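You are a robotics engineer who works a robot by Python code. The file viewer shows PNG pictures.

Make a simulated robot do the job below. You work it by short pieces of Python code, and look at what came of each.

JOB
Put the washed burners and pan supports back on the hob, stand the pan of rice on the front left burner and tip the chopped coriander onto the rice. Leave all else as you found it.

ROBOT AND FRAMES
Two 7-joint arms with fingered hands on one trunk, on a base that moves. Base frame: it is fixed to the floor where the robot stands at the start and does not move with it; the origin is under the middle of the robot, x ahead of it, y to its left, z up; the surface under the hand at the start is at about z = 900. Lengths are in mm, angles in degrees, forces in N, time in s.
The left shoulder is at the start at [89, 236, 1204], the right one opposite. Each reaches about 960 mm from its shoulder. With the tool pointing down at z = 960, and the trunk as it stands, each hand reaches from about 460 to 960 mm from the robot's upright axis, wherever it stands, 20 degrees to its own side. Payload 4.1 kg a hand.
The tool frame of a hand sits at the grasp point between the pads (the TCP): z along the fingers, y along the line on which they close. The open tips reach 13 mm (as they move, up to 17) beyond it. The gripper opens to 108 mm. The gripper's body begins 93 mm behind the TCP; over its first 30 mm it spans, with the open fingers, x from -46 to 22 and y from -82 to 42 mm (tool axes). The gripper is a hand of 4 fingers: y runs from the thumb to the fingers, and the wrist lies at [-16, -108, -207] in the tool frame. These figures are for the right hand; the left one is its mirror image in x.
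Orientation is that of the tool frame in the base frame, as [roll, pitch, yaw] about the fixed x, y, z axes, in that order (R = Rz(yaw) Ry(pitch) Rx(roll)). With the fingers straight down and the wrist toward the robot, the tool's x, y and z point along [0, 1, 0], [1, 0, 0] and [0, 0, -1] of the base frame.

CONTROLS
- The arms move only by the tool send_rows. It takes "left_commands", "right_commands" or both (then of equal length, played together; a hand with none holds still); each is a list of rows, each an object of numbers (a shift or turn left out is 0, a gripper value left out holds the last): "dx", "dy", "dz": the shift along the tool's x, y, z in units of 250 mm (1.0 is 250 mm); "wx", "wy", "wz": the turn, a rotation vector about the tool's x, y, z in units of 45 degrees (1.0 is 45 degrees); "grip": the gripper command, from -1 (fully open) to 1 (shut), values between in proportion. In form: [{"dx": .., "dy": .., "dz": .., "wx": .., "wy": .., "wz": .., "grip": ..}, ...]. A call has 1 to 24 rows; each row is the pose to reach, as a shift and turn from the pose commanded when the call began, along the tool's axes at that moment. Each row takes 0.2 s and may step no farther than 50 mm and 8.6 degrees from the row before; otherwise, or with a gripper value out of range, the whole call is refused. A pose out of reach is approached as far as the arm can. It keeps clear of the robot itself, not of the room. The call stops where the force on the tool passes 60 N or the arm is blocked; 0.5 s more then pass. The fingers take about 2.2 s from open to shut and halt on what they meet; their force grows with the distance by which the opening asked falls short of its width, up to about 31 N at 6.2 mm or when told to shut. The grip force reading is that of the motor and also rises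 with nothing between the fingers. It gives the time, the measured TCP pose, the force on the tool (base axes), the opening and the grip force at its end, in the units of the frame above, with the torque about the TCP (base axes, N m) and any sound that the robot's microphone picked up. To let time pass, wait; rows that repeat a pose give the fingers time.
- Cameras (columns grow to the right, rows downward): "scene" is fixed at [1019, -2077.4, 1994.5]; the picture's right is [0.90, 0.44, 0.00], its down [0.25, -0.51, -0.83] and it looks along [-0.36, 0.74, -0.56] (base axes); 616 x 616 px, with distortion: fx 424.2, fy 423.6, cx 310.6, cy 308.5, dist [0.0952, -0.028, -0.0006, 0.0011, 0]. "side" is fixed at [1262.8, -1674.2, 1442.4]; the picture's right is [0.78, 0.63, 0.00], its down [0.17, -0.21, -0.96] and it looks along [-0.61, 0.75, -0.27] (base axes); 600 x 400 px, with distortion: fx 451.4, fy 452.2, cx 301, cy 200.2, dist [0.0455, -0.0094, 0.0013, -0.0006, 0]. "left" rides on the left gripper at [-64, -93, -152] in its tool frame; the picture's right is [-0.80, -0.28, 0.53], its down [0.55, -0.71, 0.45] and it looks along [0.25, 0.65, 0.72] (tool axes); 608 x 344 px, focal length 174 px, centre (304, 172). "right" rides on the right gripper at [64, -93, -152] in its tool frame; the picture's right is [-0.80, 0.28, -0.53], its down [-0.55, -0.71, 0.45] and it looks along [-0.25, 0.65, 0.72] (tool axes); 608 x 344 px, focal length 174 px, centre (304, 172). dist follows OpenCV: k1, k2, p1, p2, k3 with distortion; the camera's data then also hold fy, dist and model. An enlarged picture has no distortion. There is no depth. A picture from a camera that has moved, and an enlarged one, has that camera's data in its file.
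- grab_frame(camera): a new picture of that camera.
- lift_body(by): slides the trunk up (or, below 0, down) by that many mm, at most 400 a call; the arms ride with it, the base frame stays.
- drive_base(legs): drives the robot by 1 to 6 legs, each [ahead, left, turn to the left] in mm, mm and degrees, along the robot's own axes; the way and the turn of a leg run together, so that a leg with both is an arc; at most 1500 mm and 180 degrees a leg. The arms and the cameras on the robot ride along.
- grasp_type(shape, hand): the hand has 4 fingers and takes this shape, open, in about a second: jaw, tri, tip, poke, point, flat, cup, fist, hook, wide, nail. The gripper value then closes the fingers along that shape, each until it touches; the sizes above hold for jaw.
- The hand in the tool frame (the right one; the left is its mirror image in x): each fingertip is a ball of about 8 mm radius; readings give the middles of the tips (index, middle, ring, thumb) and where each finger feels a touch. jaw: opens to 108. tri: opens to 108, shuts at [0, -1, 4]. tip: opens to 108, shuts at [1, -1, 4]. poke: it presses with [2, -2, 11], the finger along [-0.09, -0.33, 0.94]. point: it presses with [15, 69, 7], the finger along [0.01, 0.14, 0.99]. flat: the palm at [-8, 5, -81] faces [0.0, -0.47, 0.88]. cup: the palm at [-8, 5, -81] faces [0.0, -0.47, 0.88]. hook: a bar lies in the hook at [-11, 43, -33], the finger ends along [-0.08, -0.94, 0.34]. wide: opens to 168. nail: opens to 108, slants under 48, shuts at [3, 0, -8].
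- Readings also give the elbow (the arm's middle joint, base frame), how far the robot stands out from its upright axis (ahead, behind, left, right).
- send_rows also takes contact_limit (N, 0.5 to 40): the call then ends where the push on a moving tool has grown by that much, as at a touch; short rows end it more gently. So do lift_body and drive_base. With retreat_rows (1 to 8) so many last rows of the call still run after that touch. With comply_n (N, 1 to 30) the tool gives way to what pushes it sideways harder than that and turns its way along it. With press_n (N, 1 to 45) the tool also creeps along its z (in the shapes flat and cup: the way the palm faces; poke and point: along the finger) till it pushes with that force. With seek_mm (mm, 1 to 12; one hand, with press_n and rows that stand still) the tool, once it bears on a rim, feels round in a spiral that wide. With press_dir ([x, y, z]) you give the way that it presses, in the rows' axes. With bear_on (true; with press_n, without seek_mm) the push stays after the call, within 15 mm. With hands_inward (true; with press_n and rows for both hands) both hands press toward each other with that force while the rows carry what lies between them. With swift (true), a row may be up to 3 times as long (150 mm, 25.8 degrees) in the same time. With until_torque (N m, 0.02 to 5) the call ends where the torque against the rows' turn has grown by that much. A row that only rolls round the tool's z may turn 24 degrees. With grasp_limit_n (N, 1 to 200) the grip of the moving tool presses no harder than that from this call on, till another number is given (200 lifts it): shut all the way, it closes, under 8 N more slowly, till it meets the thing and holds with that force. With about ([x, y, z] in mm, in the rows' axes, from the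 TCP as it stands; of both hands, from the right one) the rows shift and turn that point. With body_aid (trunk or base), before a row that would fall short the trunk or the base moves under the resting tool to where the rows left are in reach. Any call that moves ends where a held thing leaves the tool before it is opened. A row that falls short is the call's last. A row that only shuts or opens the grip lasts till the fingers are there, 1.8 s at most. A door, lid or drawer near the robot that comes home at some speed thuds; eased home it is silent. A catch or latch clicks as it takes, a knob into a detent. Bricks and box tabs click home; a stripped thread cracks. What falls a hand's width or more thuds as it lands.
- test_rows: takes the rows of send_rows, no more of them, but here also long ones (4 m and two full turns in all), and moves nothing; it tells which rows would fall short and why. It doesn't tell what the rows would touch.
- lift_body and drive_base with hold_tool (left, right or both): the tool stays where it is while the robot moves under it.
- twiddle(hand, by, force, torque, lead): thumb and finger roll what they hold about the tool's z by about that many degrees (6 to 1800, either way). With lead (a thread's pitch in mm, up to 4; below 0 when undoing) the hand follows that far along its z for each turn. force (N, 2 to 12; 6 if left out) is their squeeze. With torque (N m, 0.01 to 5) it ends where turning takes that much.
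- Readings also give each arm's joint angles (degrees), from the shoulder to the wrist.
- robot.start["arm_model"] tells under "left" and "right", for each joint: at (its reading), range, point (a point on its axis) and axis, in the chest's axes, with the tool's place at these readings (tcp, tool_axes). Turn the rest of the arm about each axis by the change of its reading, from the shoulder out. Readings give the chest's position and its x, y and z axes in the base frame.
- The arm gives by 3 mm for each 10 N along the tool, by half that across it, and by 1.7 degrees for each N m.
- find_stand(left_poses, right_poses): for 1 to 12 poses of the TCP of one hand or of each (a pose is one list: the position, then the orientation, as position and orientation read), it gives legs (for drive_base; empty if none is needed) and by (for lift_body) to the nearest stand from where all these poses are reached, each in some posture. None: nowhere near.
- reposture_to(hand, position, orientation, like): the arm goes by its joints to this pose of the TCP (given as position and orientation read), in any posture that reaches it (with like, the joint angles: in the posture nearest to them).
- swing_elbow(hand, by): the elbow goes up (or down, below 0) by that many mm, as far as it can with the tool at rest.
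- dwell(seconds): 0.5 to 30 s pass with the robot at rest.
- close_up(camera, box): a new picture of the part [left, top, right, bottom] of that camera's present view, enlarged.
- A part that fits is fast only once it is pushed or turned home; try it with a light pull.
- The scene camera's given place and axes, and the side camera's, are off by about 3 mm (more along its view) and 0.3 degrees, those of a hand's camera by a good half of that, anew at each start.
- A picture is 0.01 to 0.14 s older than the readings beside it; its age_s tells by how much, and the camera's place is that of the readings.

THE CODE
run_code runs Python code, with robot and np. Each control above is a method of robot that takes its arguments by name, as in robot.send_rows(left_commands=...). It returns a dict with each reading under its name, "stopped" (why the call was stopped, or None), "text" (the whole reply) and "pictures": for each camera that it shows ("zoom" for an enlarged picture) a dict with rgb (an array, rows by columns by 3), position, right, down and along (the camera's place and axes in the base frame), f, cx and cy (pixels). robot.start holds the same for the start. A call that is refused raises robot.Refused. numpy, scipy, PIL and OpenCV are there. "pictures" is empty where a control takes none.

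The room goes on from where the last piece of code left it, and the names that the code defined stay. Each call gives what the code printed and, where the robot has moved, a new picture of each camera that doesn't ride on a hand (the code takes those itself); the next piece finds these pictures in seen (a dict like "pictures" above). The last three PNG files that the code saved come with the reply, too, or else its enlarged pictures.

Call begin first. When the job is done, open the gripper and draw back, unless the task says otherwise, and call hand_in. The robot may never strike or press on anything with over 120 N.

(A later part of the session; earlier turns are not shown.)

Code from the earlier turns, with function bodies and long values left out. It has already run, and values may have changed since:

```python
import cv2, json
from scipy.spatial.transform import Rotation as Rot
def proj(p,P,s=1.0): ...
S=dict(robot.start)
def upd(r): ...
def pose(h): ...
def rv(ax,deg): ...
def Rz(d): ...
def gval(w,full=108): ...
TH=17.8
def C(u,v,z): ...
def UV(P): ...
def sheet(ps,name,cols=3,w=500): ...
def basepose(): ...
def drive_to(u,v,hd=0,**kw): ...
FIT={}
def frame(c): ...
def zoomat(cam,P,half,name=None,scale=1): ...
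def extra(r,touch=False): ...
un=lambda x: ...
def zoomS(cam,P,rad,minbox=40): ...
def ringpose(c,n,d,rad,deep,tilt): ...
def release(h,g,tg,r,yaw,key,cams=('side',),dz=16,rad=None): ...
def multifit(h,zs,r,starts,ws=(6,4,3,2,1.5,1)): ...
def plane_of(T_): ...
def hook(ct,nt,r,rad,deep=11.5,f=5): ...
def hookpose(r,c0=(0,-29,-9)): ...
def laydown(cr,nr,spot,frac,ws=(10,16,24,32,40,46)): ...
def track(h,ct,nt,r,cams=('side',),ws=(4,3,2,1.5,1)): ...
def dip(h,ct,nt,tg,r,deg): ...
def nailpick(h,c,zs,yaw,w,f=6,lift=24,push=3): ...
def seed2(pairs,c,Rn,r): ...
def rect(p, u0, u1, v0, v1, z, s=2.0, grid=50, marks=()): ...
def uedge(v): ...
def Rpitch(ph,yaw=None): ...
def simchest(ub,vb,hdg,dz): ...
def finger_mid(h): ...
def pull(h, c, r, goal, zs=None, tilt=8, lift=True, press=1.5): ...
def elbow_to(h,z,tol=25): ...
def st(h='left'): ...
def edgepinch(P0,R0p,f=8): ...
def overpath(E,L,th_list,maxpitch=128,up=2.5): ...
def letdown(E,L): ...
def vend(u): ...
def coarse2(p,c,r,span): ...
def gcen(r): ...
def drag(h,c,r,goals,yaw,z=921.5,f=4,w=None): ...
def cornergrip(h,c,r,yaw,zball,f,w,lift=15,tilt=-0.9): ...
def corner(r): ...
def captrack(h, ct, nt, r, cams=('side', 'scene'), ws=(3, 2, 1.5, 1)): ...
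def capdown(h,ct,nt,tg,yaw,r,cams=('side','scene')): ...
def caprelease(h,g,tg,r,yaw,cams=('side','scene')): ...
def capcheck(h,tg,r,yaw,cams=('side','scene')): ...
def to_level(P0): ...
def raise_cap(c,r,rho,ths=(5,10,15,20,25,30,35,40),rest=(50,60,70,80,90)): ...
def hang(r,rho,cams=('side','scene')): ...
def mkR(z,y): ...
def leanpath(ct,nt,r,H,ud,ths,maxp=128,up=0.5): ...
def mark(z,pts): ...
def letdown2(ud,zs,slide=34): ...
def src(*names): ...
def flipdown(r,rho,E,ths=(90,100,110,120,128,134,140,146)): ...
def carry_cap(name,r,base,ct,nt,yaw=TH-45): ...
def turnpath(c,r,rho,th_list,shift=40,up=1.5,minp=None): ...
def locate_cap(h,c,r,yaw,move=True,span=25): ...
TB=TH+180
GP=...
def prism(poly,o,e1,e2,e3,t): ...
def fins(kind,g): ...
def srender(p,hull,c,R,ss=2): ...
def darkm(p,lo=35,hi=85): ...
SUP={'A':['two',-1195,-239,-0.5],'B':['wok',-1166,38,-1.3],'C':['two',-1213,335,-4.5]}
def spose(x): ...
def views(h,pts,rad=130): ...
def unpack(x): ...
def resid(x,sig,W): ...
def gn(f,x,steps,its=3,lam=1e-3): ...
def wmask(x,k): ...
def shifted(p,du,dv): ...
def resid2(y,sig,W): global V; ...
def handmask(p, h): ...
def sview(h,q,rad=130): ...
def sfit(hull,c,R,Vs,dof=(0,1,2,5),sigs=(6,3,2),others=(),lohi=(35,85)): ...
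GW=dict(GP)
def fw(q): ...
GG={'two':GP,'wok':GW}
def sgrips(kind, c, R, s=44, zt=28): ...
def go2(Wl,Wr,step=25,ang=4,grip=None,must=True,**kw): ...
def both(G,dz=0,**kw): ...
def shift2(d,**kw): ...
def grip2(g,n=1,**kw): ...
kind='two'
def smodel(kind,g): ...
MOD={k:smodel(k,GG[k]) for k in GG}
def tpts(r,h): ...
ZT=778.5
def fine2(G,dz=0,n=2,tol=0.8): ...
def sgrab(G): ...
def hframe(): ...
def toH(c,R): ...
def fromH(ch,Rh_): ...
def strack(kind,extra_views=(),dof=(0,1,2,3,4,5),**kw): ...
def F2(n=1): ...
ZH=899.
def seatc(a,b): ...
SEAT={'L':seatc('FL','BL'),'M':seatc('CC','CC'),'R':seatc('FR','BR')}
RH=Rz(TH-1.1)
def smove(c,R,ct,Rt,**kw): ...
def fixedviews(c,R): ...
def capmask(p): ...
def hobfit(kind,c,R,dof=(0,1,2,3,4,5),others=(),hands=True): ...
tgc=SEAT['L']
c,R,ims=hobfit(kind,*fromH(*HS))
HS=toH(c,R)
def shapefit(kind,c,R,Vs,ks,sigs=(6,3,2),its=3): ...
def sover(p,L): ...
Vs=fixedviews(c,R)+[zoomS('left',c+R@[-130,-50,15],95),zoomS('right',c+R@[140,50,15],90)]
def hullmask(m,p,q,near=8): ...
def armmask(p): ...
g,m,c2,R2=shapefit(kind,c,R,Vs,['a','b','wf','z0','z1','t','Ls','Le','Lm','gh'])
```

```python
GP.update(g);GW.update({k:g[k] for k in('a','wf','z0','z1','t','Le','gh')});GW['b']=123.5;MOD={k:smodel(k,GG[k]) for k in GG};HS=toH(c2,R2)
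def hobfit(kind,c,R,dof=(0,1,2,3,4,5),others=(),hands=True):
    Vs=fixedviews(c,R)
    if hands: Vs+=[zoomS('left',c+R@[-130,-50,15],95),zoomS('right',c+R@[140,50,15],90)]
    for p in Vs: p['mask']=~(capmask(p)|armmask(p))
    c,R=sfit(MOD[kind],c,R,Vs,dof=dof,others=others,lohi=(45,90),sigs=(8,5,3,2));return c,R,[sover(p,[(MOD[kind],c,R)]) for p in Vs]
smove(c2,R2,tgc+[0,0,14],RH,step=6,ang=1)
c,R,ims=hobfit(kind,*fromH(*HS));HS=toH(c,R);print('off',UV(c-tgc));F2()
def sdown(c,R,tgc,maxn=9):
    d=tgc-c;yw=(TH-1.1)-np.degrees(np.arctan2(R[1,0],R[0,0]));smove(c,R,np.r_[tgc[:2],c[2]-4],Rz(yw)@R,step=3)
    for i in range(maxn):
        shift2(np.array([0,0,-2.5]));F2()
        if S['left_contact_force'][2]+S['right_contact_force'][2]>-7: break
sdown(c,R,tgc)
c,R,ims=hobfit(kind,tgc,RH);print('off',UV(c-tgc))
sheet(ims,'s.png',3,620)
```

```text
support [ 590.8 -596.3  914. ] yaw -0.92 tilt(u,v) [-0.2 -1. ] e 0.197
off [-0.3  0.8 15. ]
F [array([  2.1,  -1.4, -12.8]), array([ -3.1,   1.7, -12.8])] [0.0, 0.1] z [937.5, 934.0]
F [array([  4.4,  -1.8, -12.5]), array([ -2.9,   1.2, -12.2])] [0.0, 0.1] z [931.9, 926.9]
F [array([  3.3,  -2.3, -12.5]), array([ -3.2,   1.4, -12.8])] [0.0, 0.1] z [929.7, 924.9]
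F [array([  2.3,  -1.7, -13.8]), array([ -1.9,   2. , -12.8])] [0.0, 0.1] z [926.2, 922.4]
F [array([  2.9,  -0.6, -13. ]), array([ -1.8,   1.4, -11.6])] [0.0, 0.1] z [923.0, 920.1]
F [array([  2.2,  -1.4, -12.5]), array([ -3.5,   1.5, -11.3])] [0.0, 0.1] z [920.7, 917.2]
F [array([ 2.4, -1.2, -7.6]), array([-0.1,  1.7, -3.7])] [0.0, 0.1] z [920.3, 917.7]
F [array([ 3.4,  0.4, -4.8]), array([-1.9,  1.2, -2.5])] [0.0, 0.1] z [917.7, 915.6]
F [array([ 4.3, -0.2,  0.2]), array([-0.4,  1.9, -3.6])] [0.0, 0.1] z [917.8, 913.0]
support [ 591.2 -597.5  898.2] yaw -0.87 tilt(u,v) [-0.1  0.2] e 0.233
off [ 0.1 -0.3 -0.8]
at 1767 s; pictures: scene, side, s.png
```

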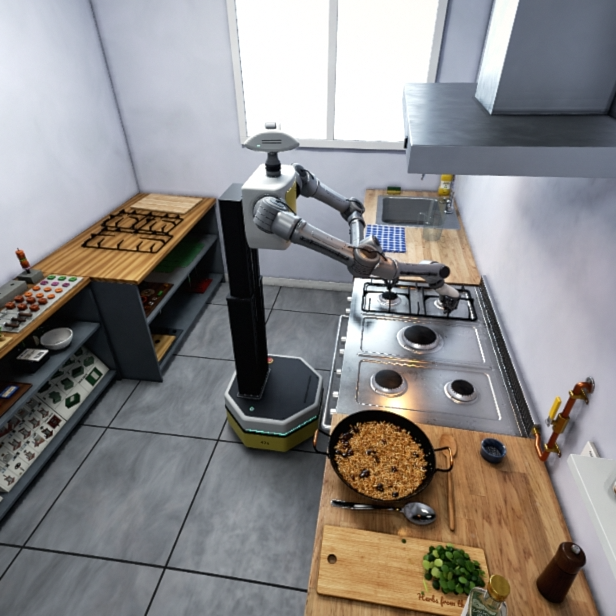

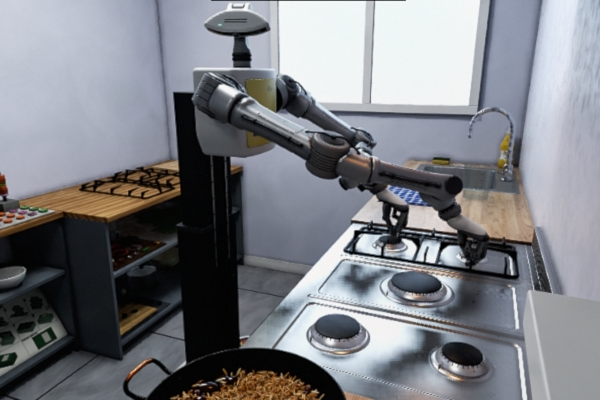

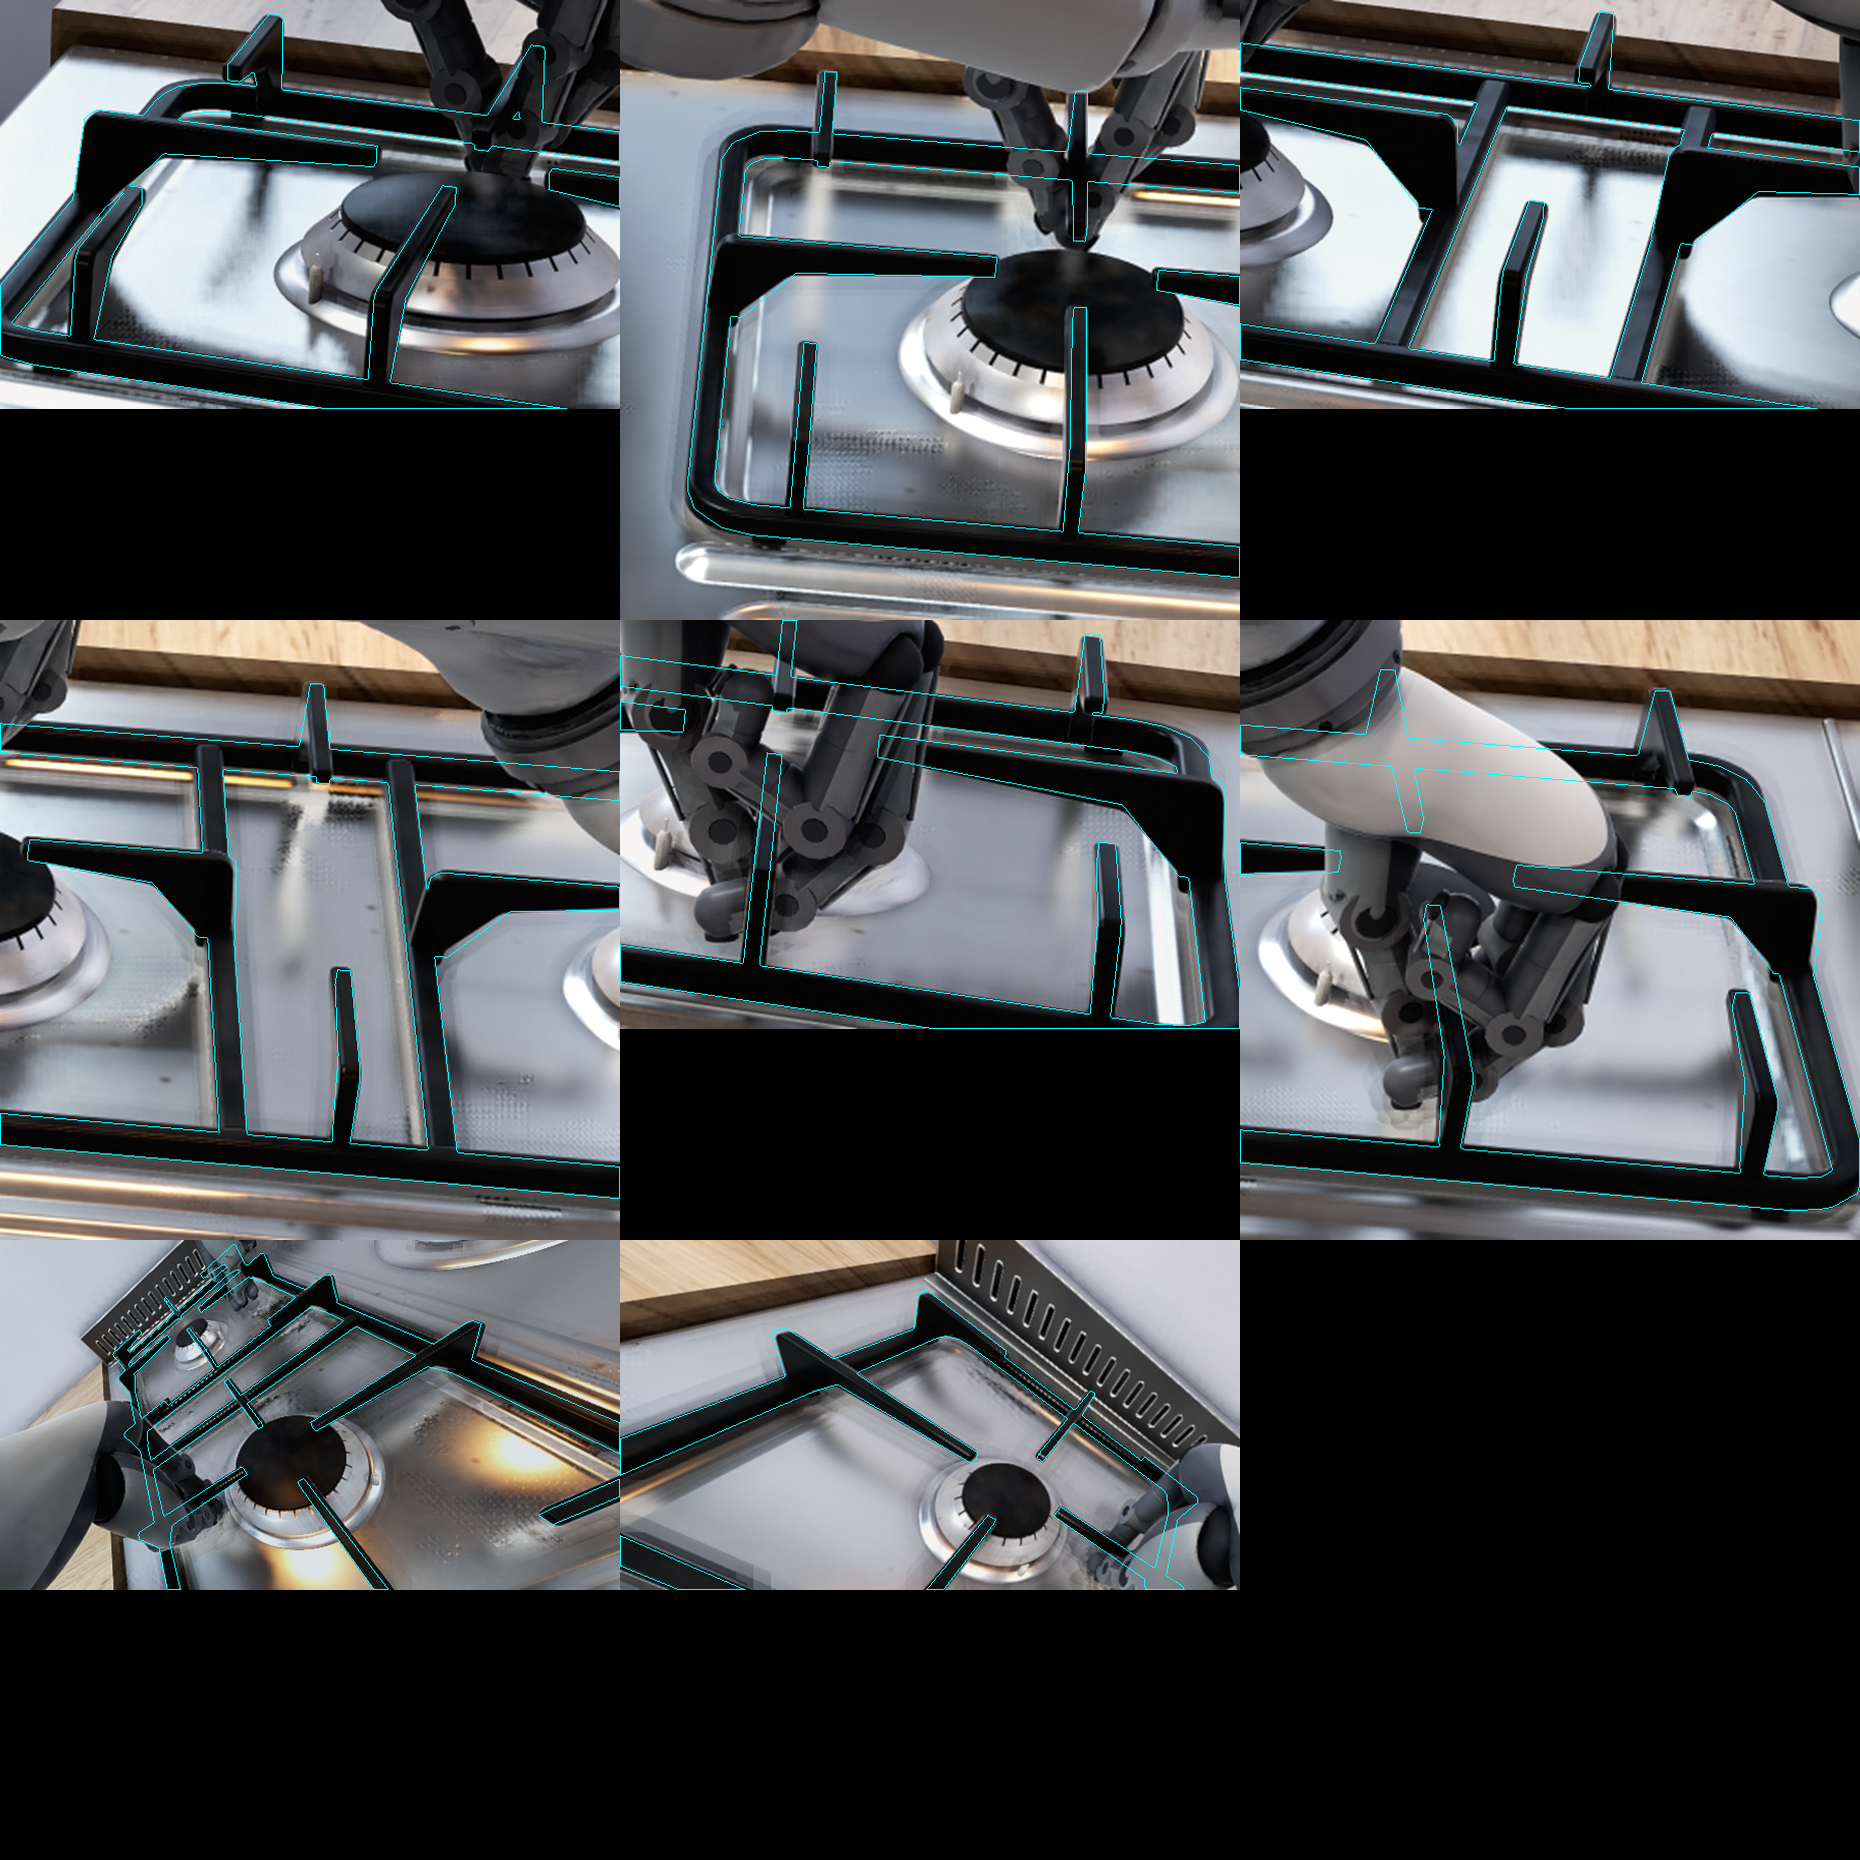

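```python
def srelease():
    grip2(gval(10),2);grip2(gval(30),2);F2()
    shift2(np.array([0,0,45.]),step=8,contact_limit=6);shift2(np.array([0,0,60.]),step=30)
srelease()
c,R,ims=hobfit(kind,tgc,RH);print('off',UV(c-tgc));PL={'L':(MOD['two'],c,R)}
sheet(ims,'s.png',3,620)
```

```text
F [array([ 0. , -0.2,  0.5]), array([-0.1,  0. , -0.6])] [27.7, 29.8] z [919.7, 914.3]
support [ 590.  -598.3  898.2] yaw -1.23 tilt(u,v) [-0.2  0.2] e 0.276
off [-1.1 -1.1 -0.8]
at 1775 s; pictures: scene, side, s.png
```

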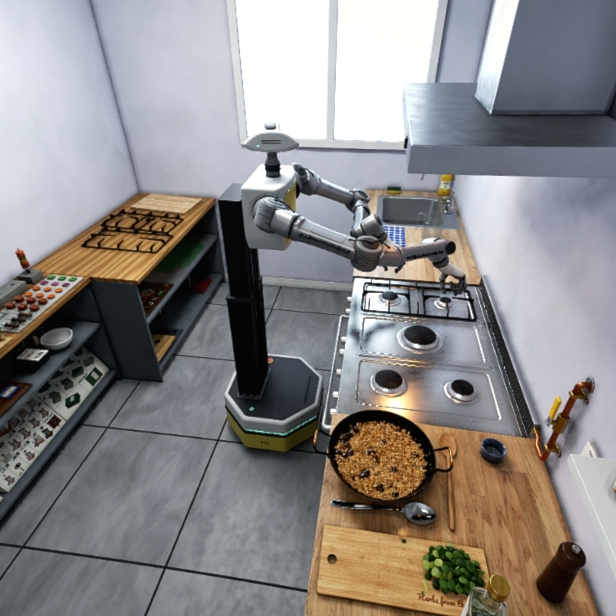

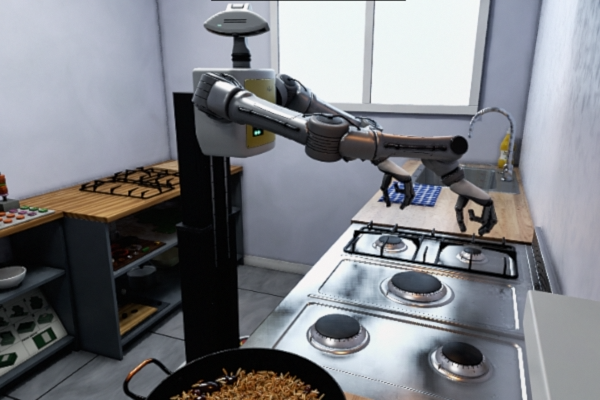

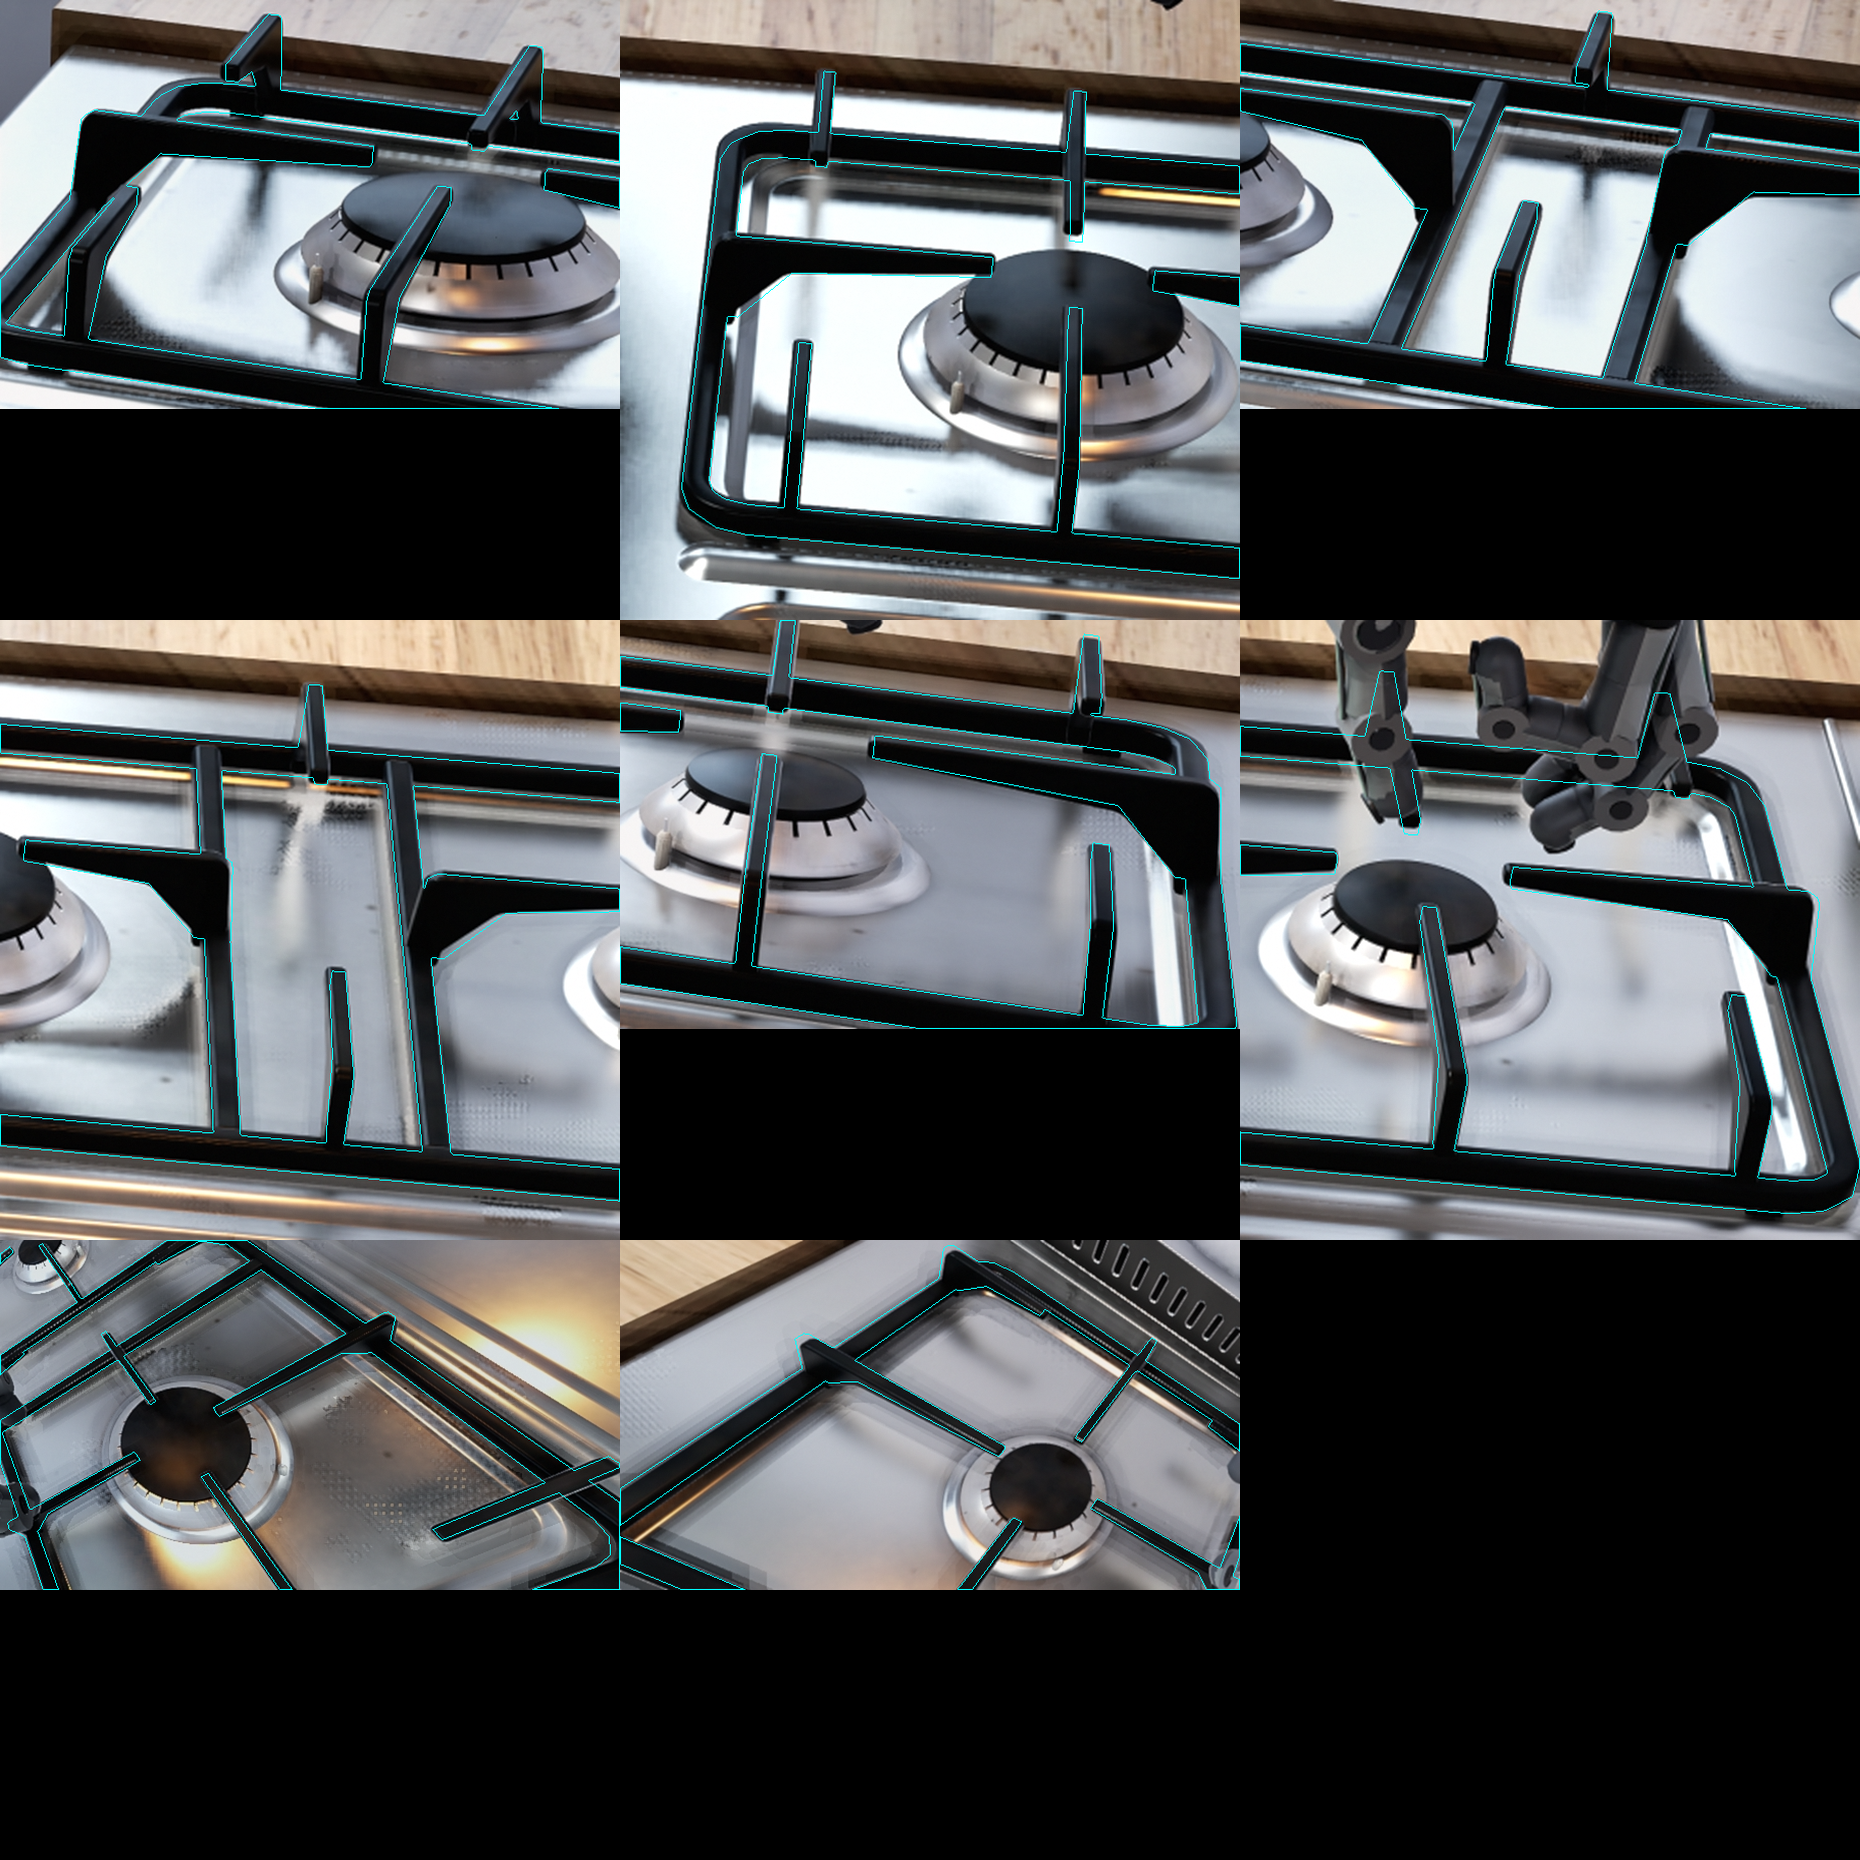

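```python
def to_table(name):
    kind=SUP[name][0];cs,Rs=C(SUP[name][1],SUP[name][2],ZT),Rz(TB+SUP[name][3])
    B=UV(basepose()[0]);drive_to(-330,B[1],-1);drive_to(-330,-450,-1)
    r_=upd(robot.drive_base(legs=[[0,0,90],[0,0,91]]));extra(r_)
    b=UV(cs-Rs@[690,0,0]);drive_to(-330,b[1],180+SUP[name][3]);drive_to(b[0],b[1],180+SUP[name][3])
    r_=upd(robot.lift_body(by=float(1223-S['chest position'][2])));extra(r_)
    G=sgrips(kind,cs,Rs,s=42,zt=30);both(G,70,step=20,grip=gval(30));st('left');st('right')
    Vs=[zoomS('left',cs+Rs@[x_,y_,20],100) for x_,y_ in[(-130,-40),(30,-30)]]+[zoomS('right',cs+Rs@[x_,y_,20],90) for x_,y_ in[(130,50),(190,0)]]
    for p in Vs: p['mask']=~armmask(p)
    oth=[(MOD[SUP[n][0]],*spose(SUP[n][1:])) for n in 'BC' if n>name]
    cs,Rs=sfit(MOD[kind],cs,Rs,Vs,dof=(0,1,5),others=oth,lohi=(25,60))
    sheet([sover(p,[(MOD[kind],cs,Rs)]) for p in Vs],'s.png',2,900)
    return kind,cs,Rs
kind,cs,Rs=to_table('B')
```

```text
base [-329.  -588.1] -1.0
base [-335.5 -450.9] -1.1
base [-331.5   25.2] -181.9
base [-477.8   17. ] -182.0
[ 52  42 -74 126  23 -91  91] elbow [-866. -399. 1063.] tcp [-1042.   -45.   878.] trunk 1222.2
[  71   29  -65   56 -130   57 -133] elbow [-924.  351. 1150.] tcp [-1287.   123.   877.] trunk 1222.2
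support [-1163.5    37.5   778.5] yaw -182.39 tilt(u,v) [0. 0.] e 0.288
at 1795 s; pictures: scene, side, s.png
```

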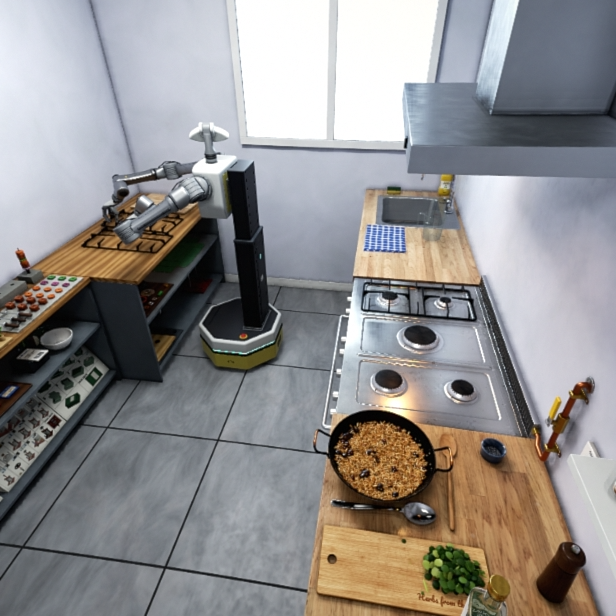

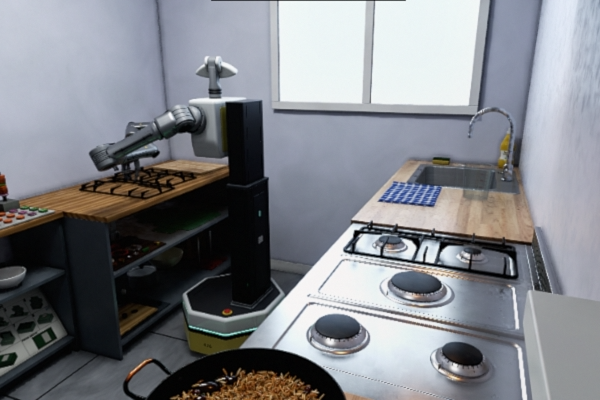

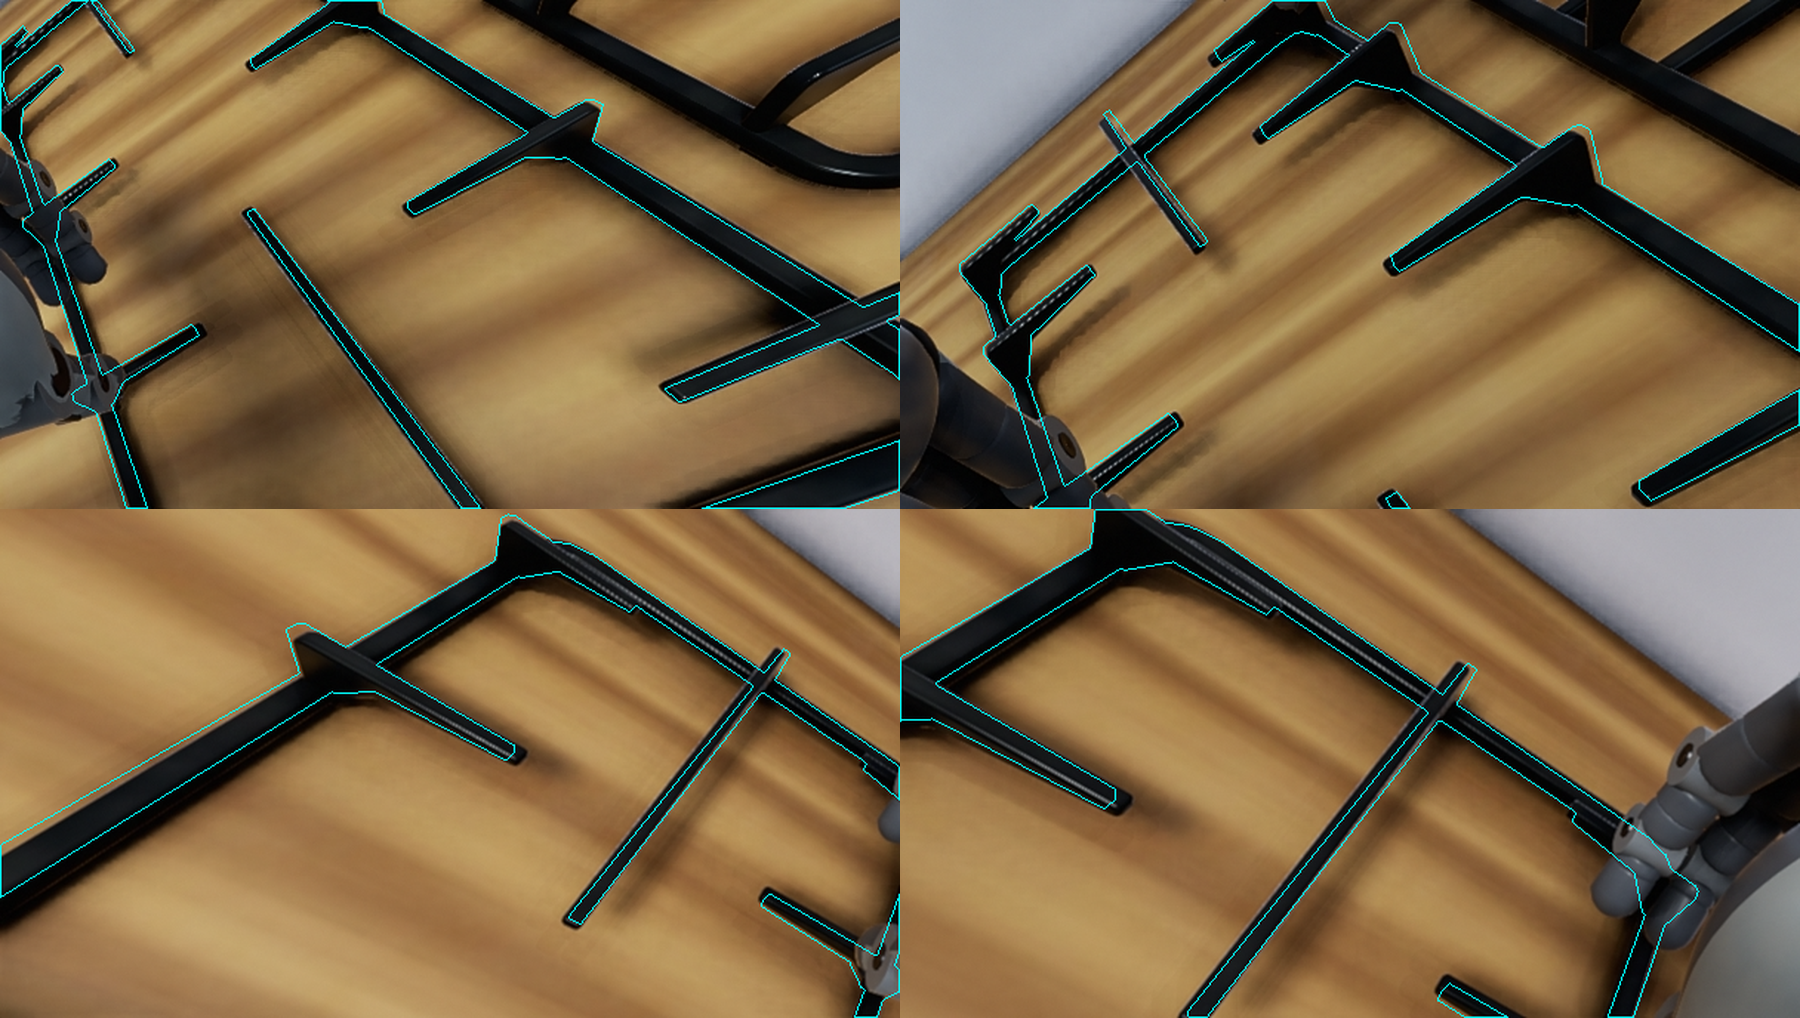

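```python
GW['b']=122.8;MOD['wok']=smodel('wok',GW)
G=sgrips(kind,cs,Rs,s=42,zt=30)
sgrab(G)
HS=toH(cs+[-0,0,1],Rs)
shift2(np.array([0,0,70.]),step=7);F2()
c_,R_,ims=strack(kind,lohi=(25,60));print('expected',UV(fromH(*HS)[0]))
sheet(ims+[zoomat('side',c_,170),zoomat('scene',c_,280)],'s.png',3,640)
```

```text
left P [-980.2 -365.5  805.5] O [-179.5    0.   -74.4] F [ 1.   0.3 -8.3] T [0.05, -0.05, -0.05] w 0.1 gf 31.7 q [ 47  40 -79 118  15 -83  91]
  tips [array([-1048.6,   -39.1,   802.4]), array([-1045.9,   -58.6,   803.1]), array([-1041.7,   -46. ,   804.5])] 
  touch [array([-1048.5,   -40.3,   809.5]), array([-1049.6,   -56.9,   809.4]), None, array([-1044.5,   -46.5,   810.3])]
right P [-1261.5  -274.1   803.6] O [-180.    -0.3  -74.5] F [-0.3  0.3 -6. ] T [-0.02, -0.08, 0.09] w 0.1 gf 31.2 q [  67   25  -67   48 -132   50 -133]
  tips [array([-1291.5,   117.5,   799.4]), array([-1287.1,   136. ,   801.9]), array([-1284. ,   122.5,   802.5])] 
  touch [None, array([-1292.3,   135.1,   808.2]), None, array([-1285.7,   121.9,   806.1])]
F [array([ -3.7,   2.2, -11.8]), array([  4.6,  -2.9, -12.1])] [0.1, 0.1] z [880.8, 877.1]
support [-1166.2    37.    849. ] yaw -180.73 tilt(u,v) [0.9 2. ] e 0.587
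expected [-1163.5    36.3   853.9]
at 1811 s; pictures: scene, side, s.png
```

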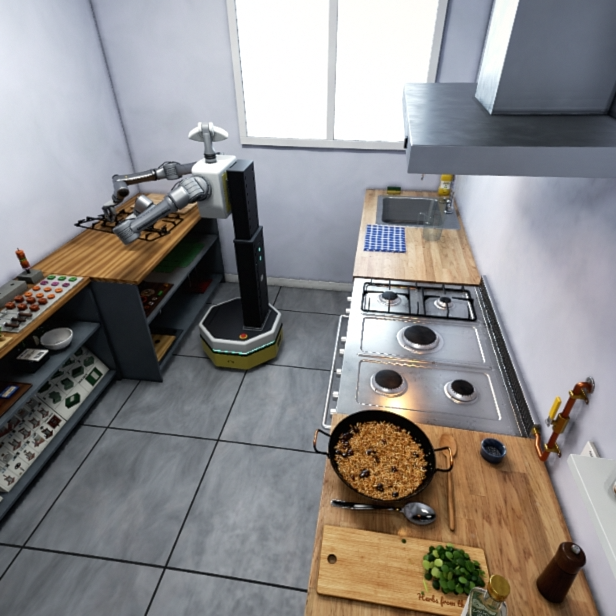

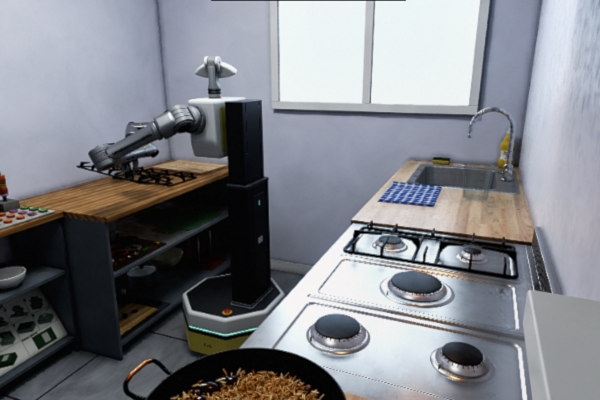

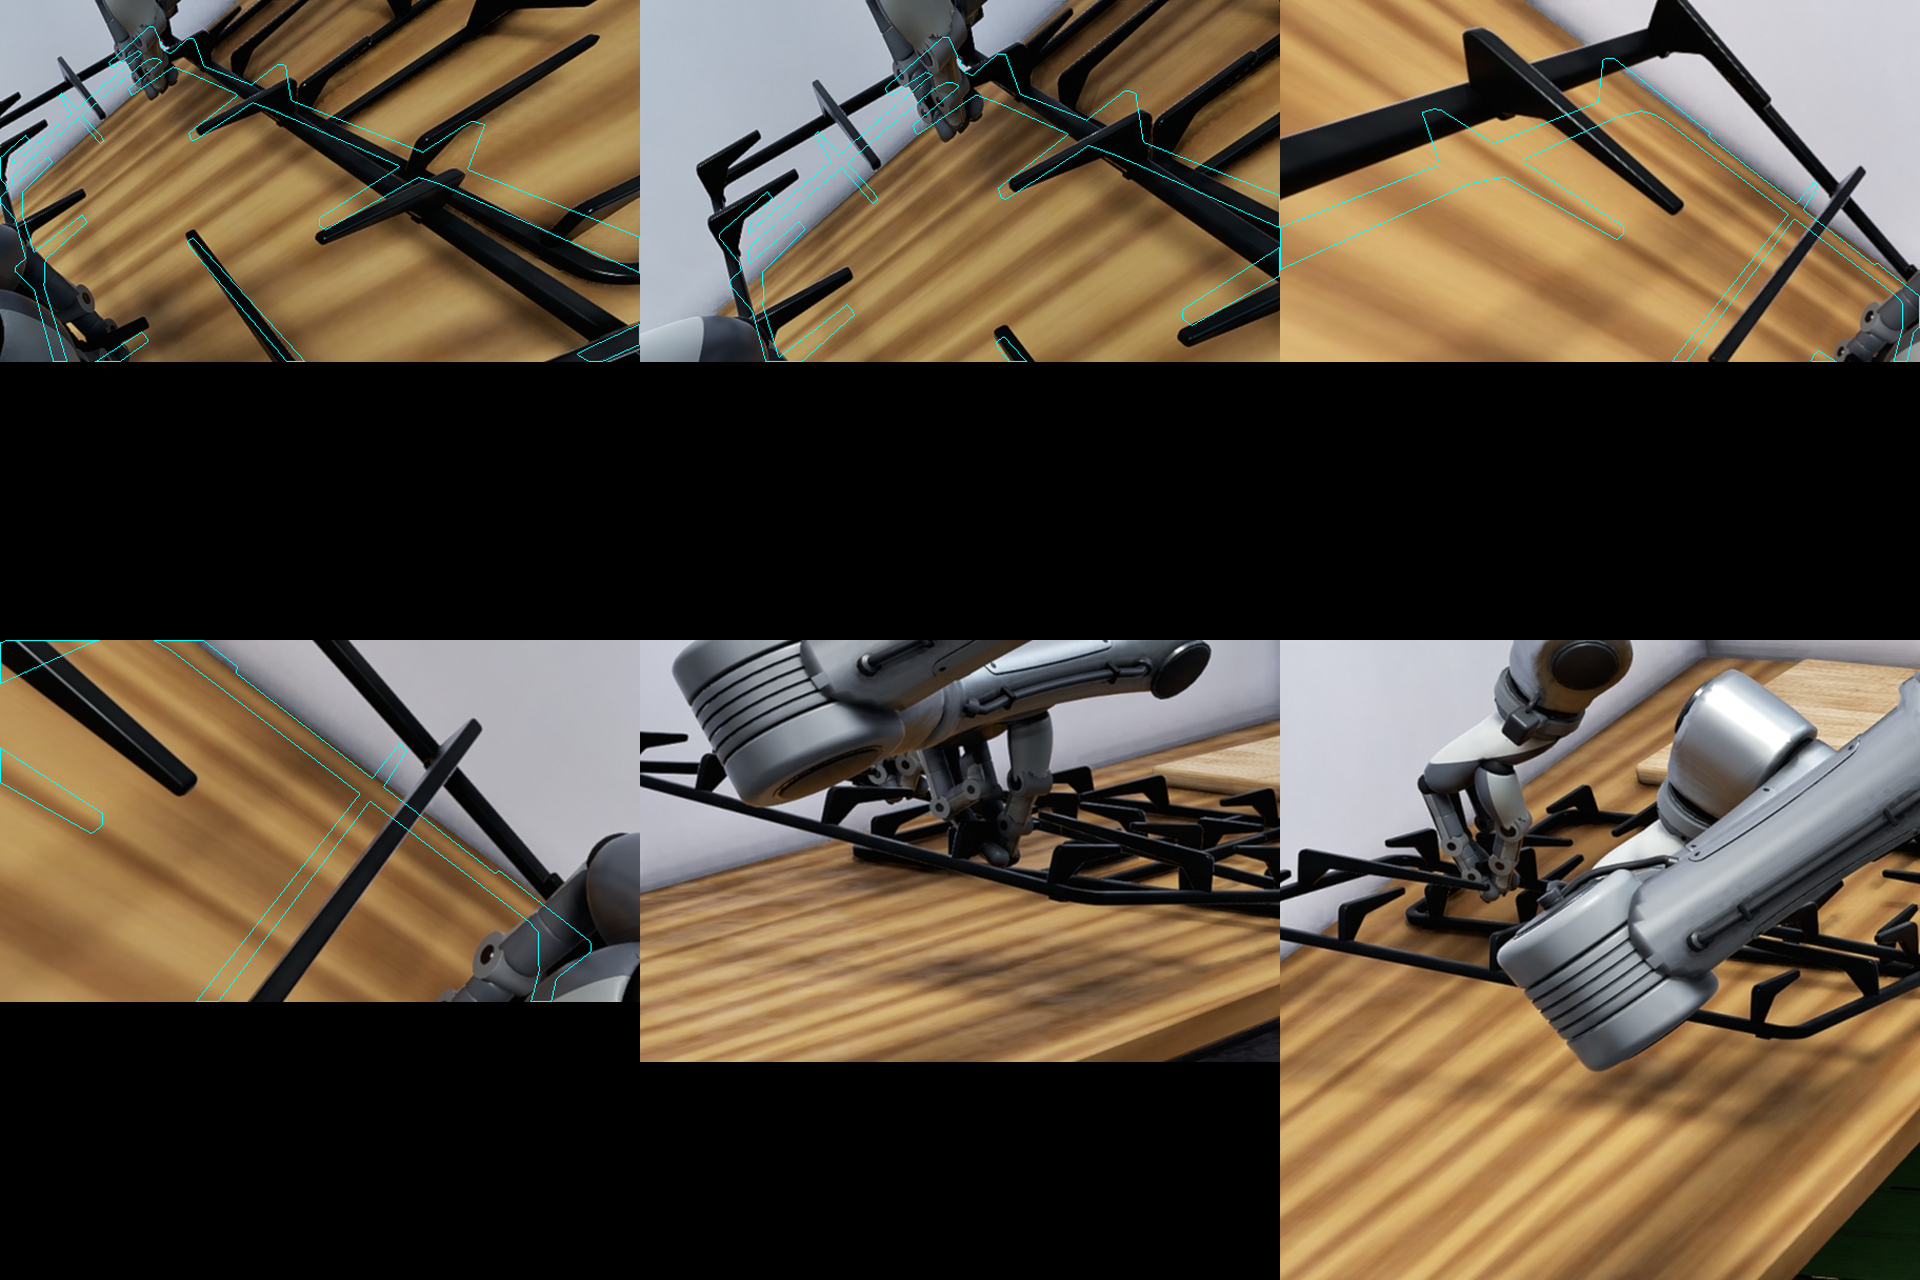

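```python
def tiltfit(kind,lohi=(25,60),others=()):
    c,R=fromH(*HS);Pl,Pr=pose('left')[0],pose('right')[0];ax=(Pr-Pl)/np.linalg.norm(Pr-Pl);o=(Pl+Pr)/2
    Vs=[frame('left'),frame('right')]
    for p in Vs: p['mask']=~armmask(p)
    D=[darkm(p,*lohi) for p in Vs];best=[]
    for an in np.arange(-24,24.1,1.5):
        Q=rv(ax,an);cc,RR=o+Q@(c-o),Q@R;M=[srender(p,MOD[kind],cc,RR,1)*p['mask'] for p in Vs]
        best.append((sum((m_*d).sum() for m_,d in zip(M,D))/sum(m_.sum() for m_ in M),an,cc,RR))
    s_,an,c,R=max(best,key=lambda t:t[0]);print('swing',an,round(s_,2))
    Vs=[zoomS('left',c+R@[x_,y_,20],r_) for x_,y_,r_ in[(-100,-60,90),(60,-40,110)]]+[zoomS('right',c+R@[x_,y_,20],r_) for x_,y_,r_ in[(160,60,90),(190,0,70)]]
    for p in Vs: p['mask']=~armmask(p)
    c,R=sfit(MOD[kind],c,R,Vs,dof=range(6),lohi=lohi,others=others);return c,R,[sover(p,[(MOD[kind],c,R)]) for p in Vs]
othC=[(MOD['two'],*spose(SUP['C'][1:]))]
c_,R_,ims=tiltfit(kind,others=othC)
r_=F2(2)
for h in('left','right'): print(h,[None if a is None else (R_.T@(a-c_)).round(1) for a in tpts(r_,h)],S[h+'_fingertips'],S[h+'_wrist_torque'])
sheet(ims+[zoomat('side',pose('left')[0],45),zoomS('left',pose('left')[0],40),zoomS('right',pose('right')[0],40)],'s.png',3,640)
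```

```text
swing 10.5 0.48
support [-1171.     35.    852.5] yaw -182.16 tilt(u,v) [8.1 7.1] e 0.435
F [array([ -3.6,   2.2, -11.5]), array([  3.9,  -2.3, -11.5])] [0.1, 0.1] z [880.7, 877.0]
left [array([-114.4,   72. ,   47.3]), array([-113.4,   90.4,   45.9]), None, array([-122.5,   82.1,   36.8])] [[-9.2, 4.9, 4.1], [9.0, -3.7, 1.8], [26.8, -4.8, -71.3], [-3.6, 2.0, -0.3]] [-0.07, -0.12, 0.05]
right [array([129.7, -66.7,  31.9]), array([126.5, -87.6,  25. ]), None, None] [[10.0, 5.3, 4.1], [-8.8, -0.5, 1.1], [-27.0, -4.5, -70.9], [3.2, 1.1, 0.6]] [-0.08, -0.04, 0.03]
at 1812 s; pictures: scene, side, s.png
```

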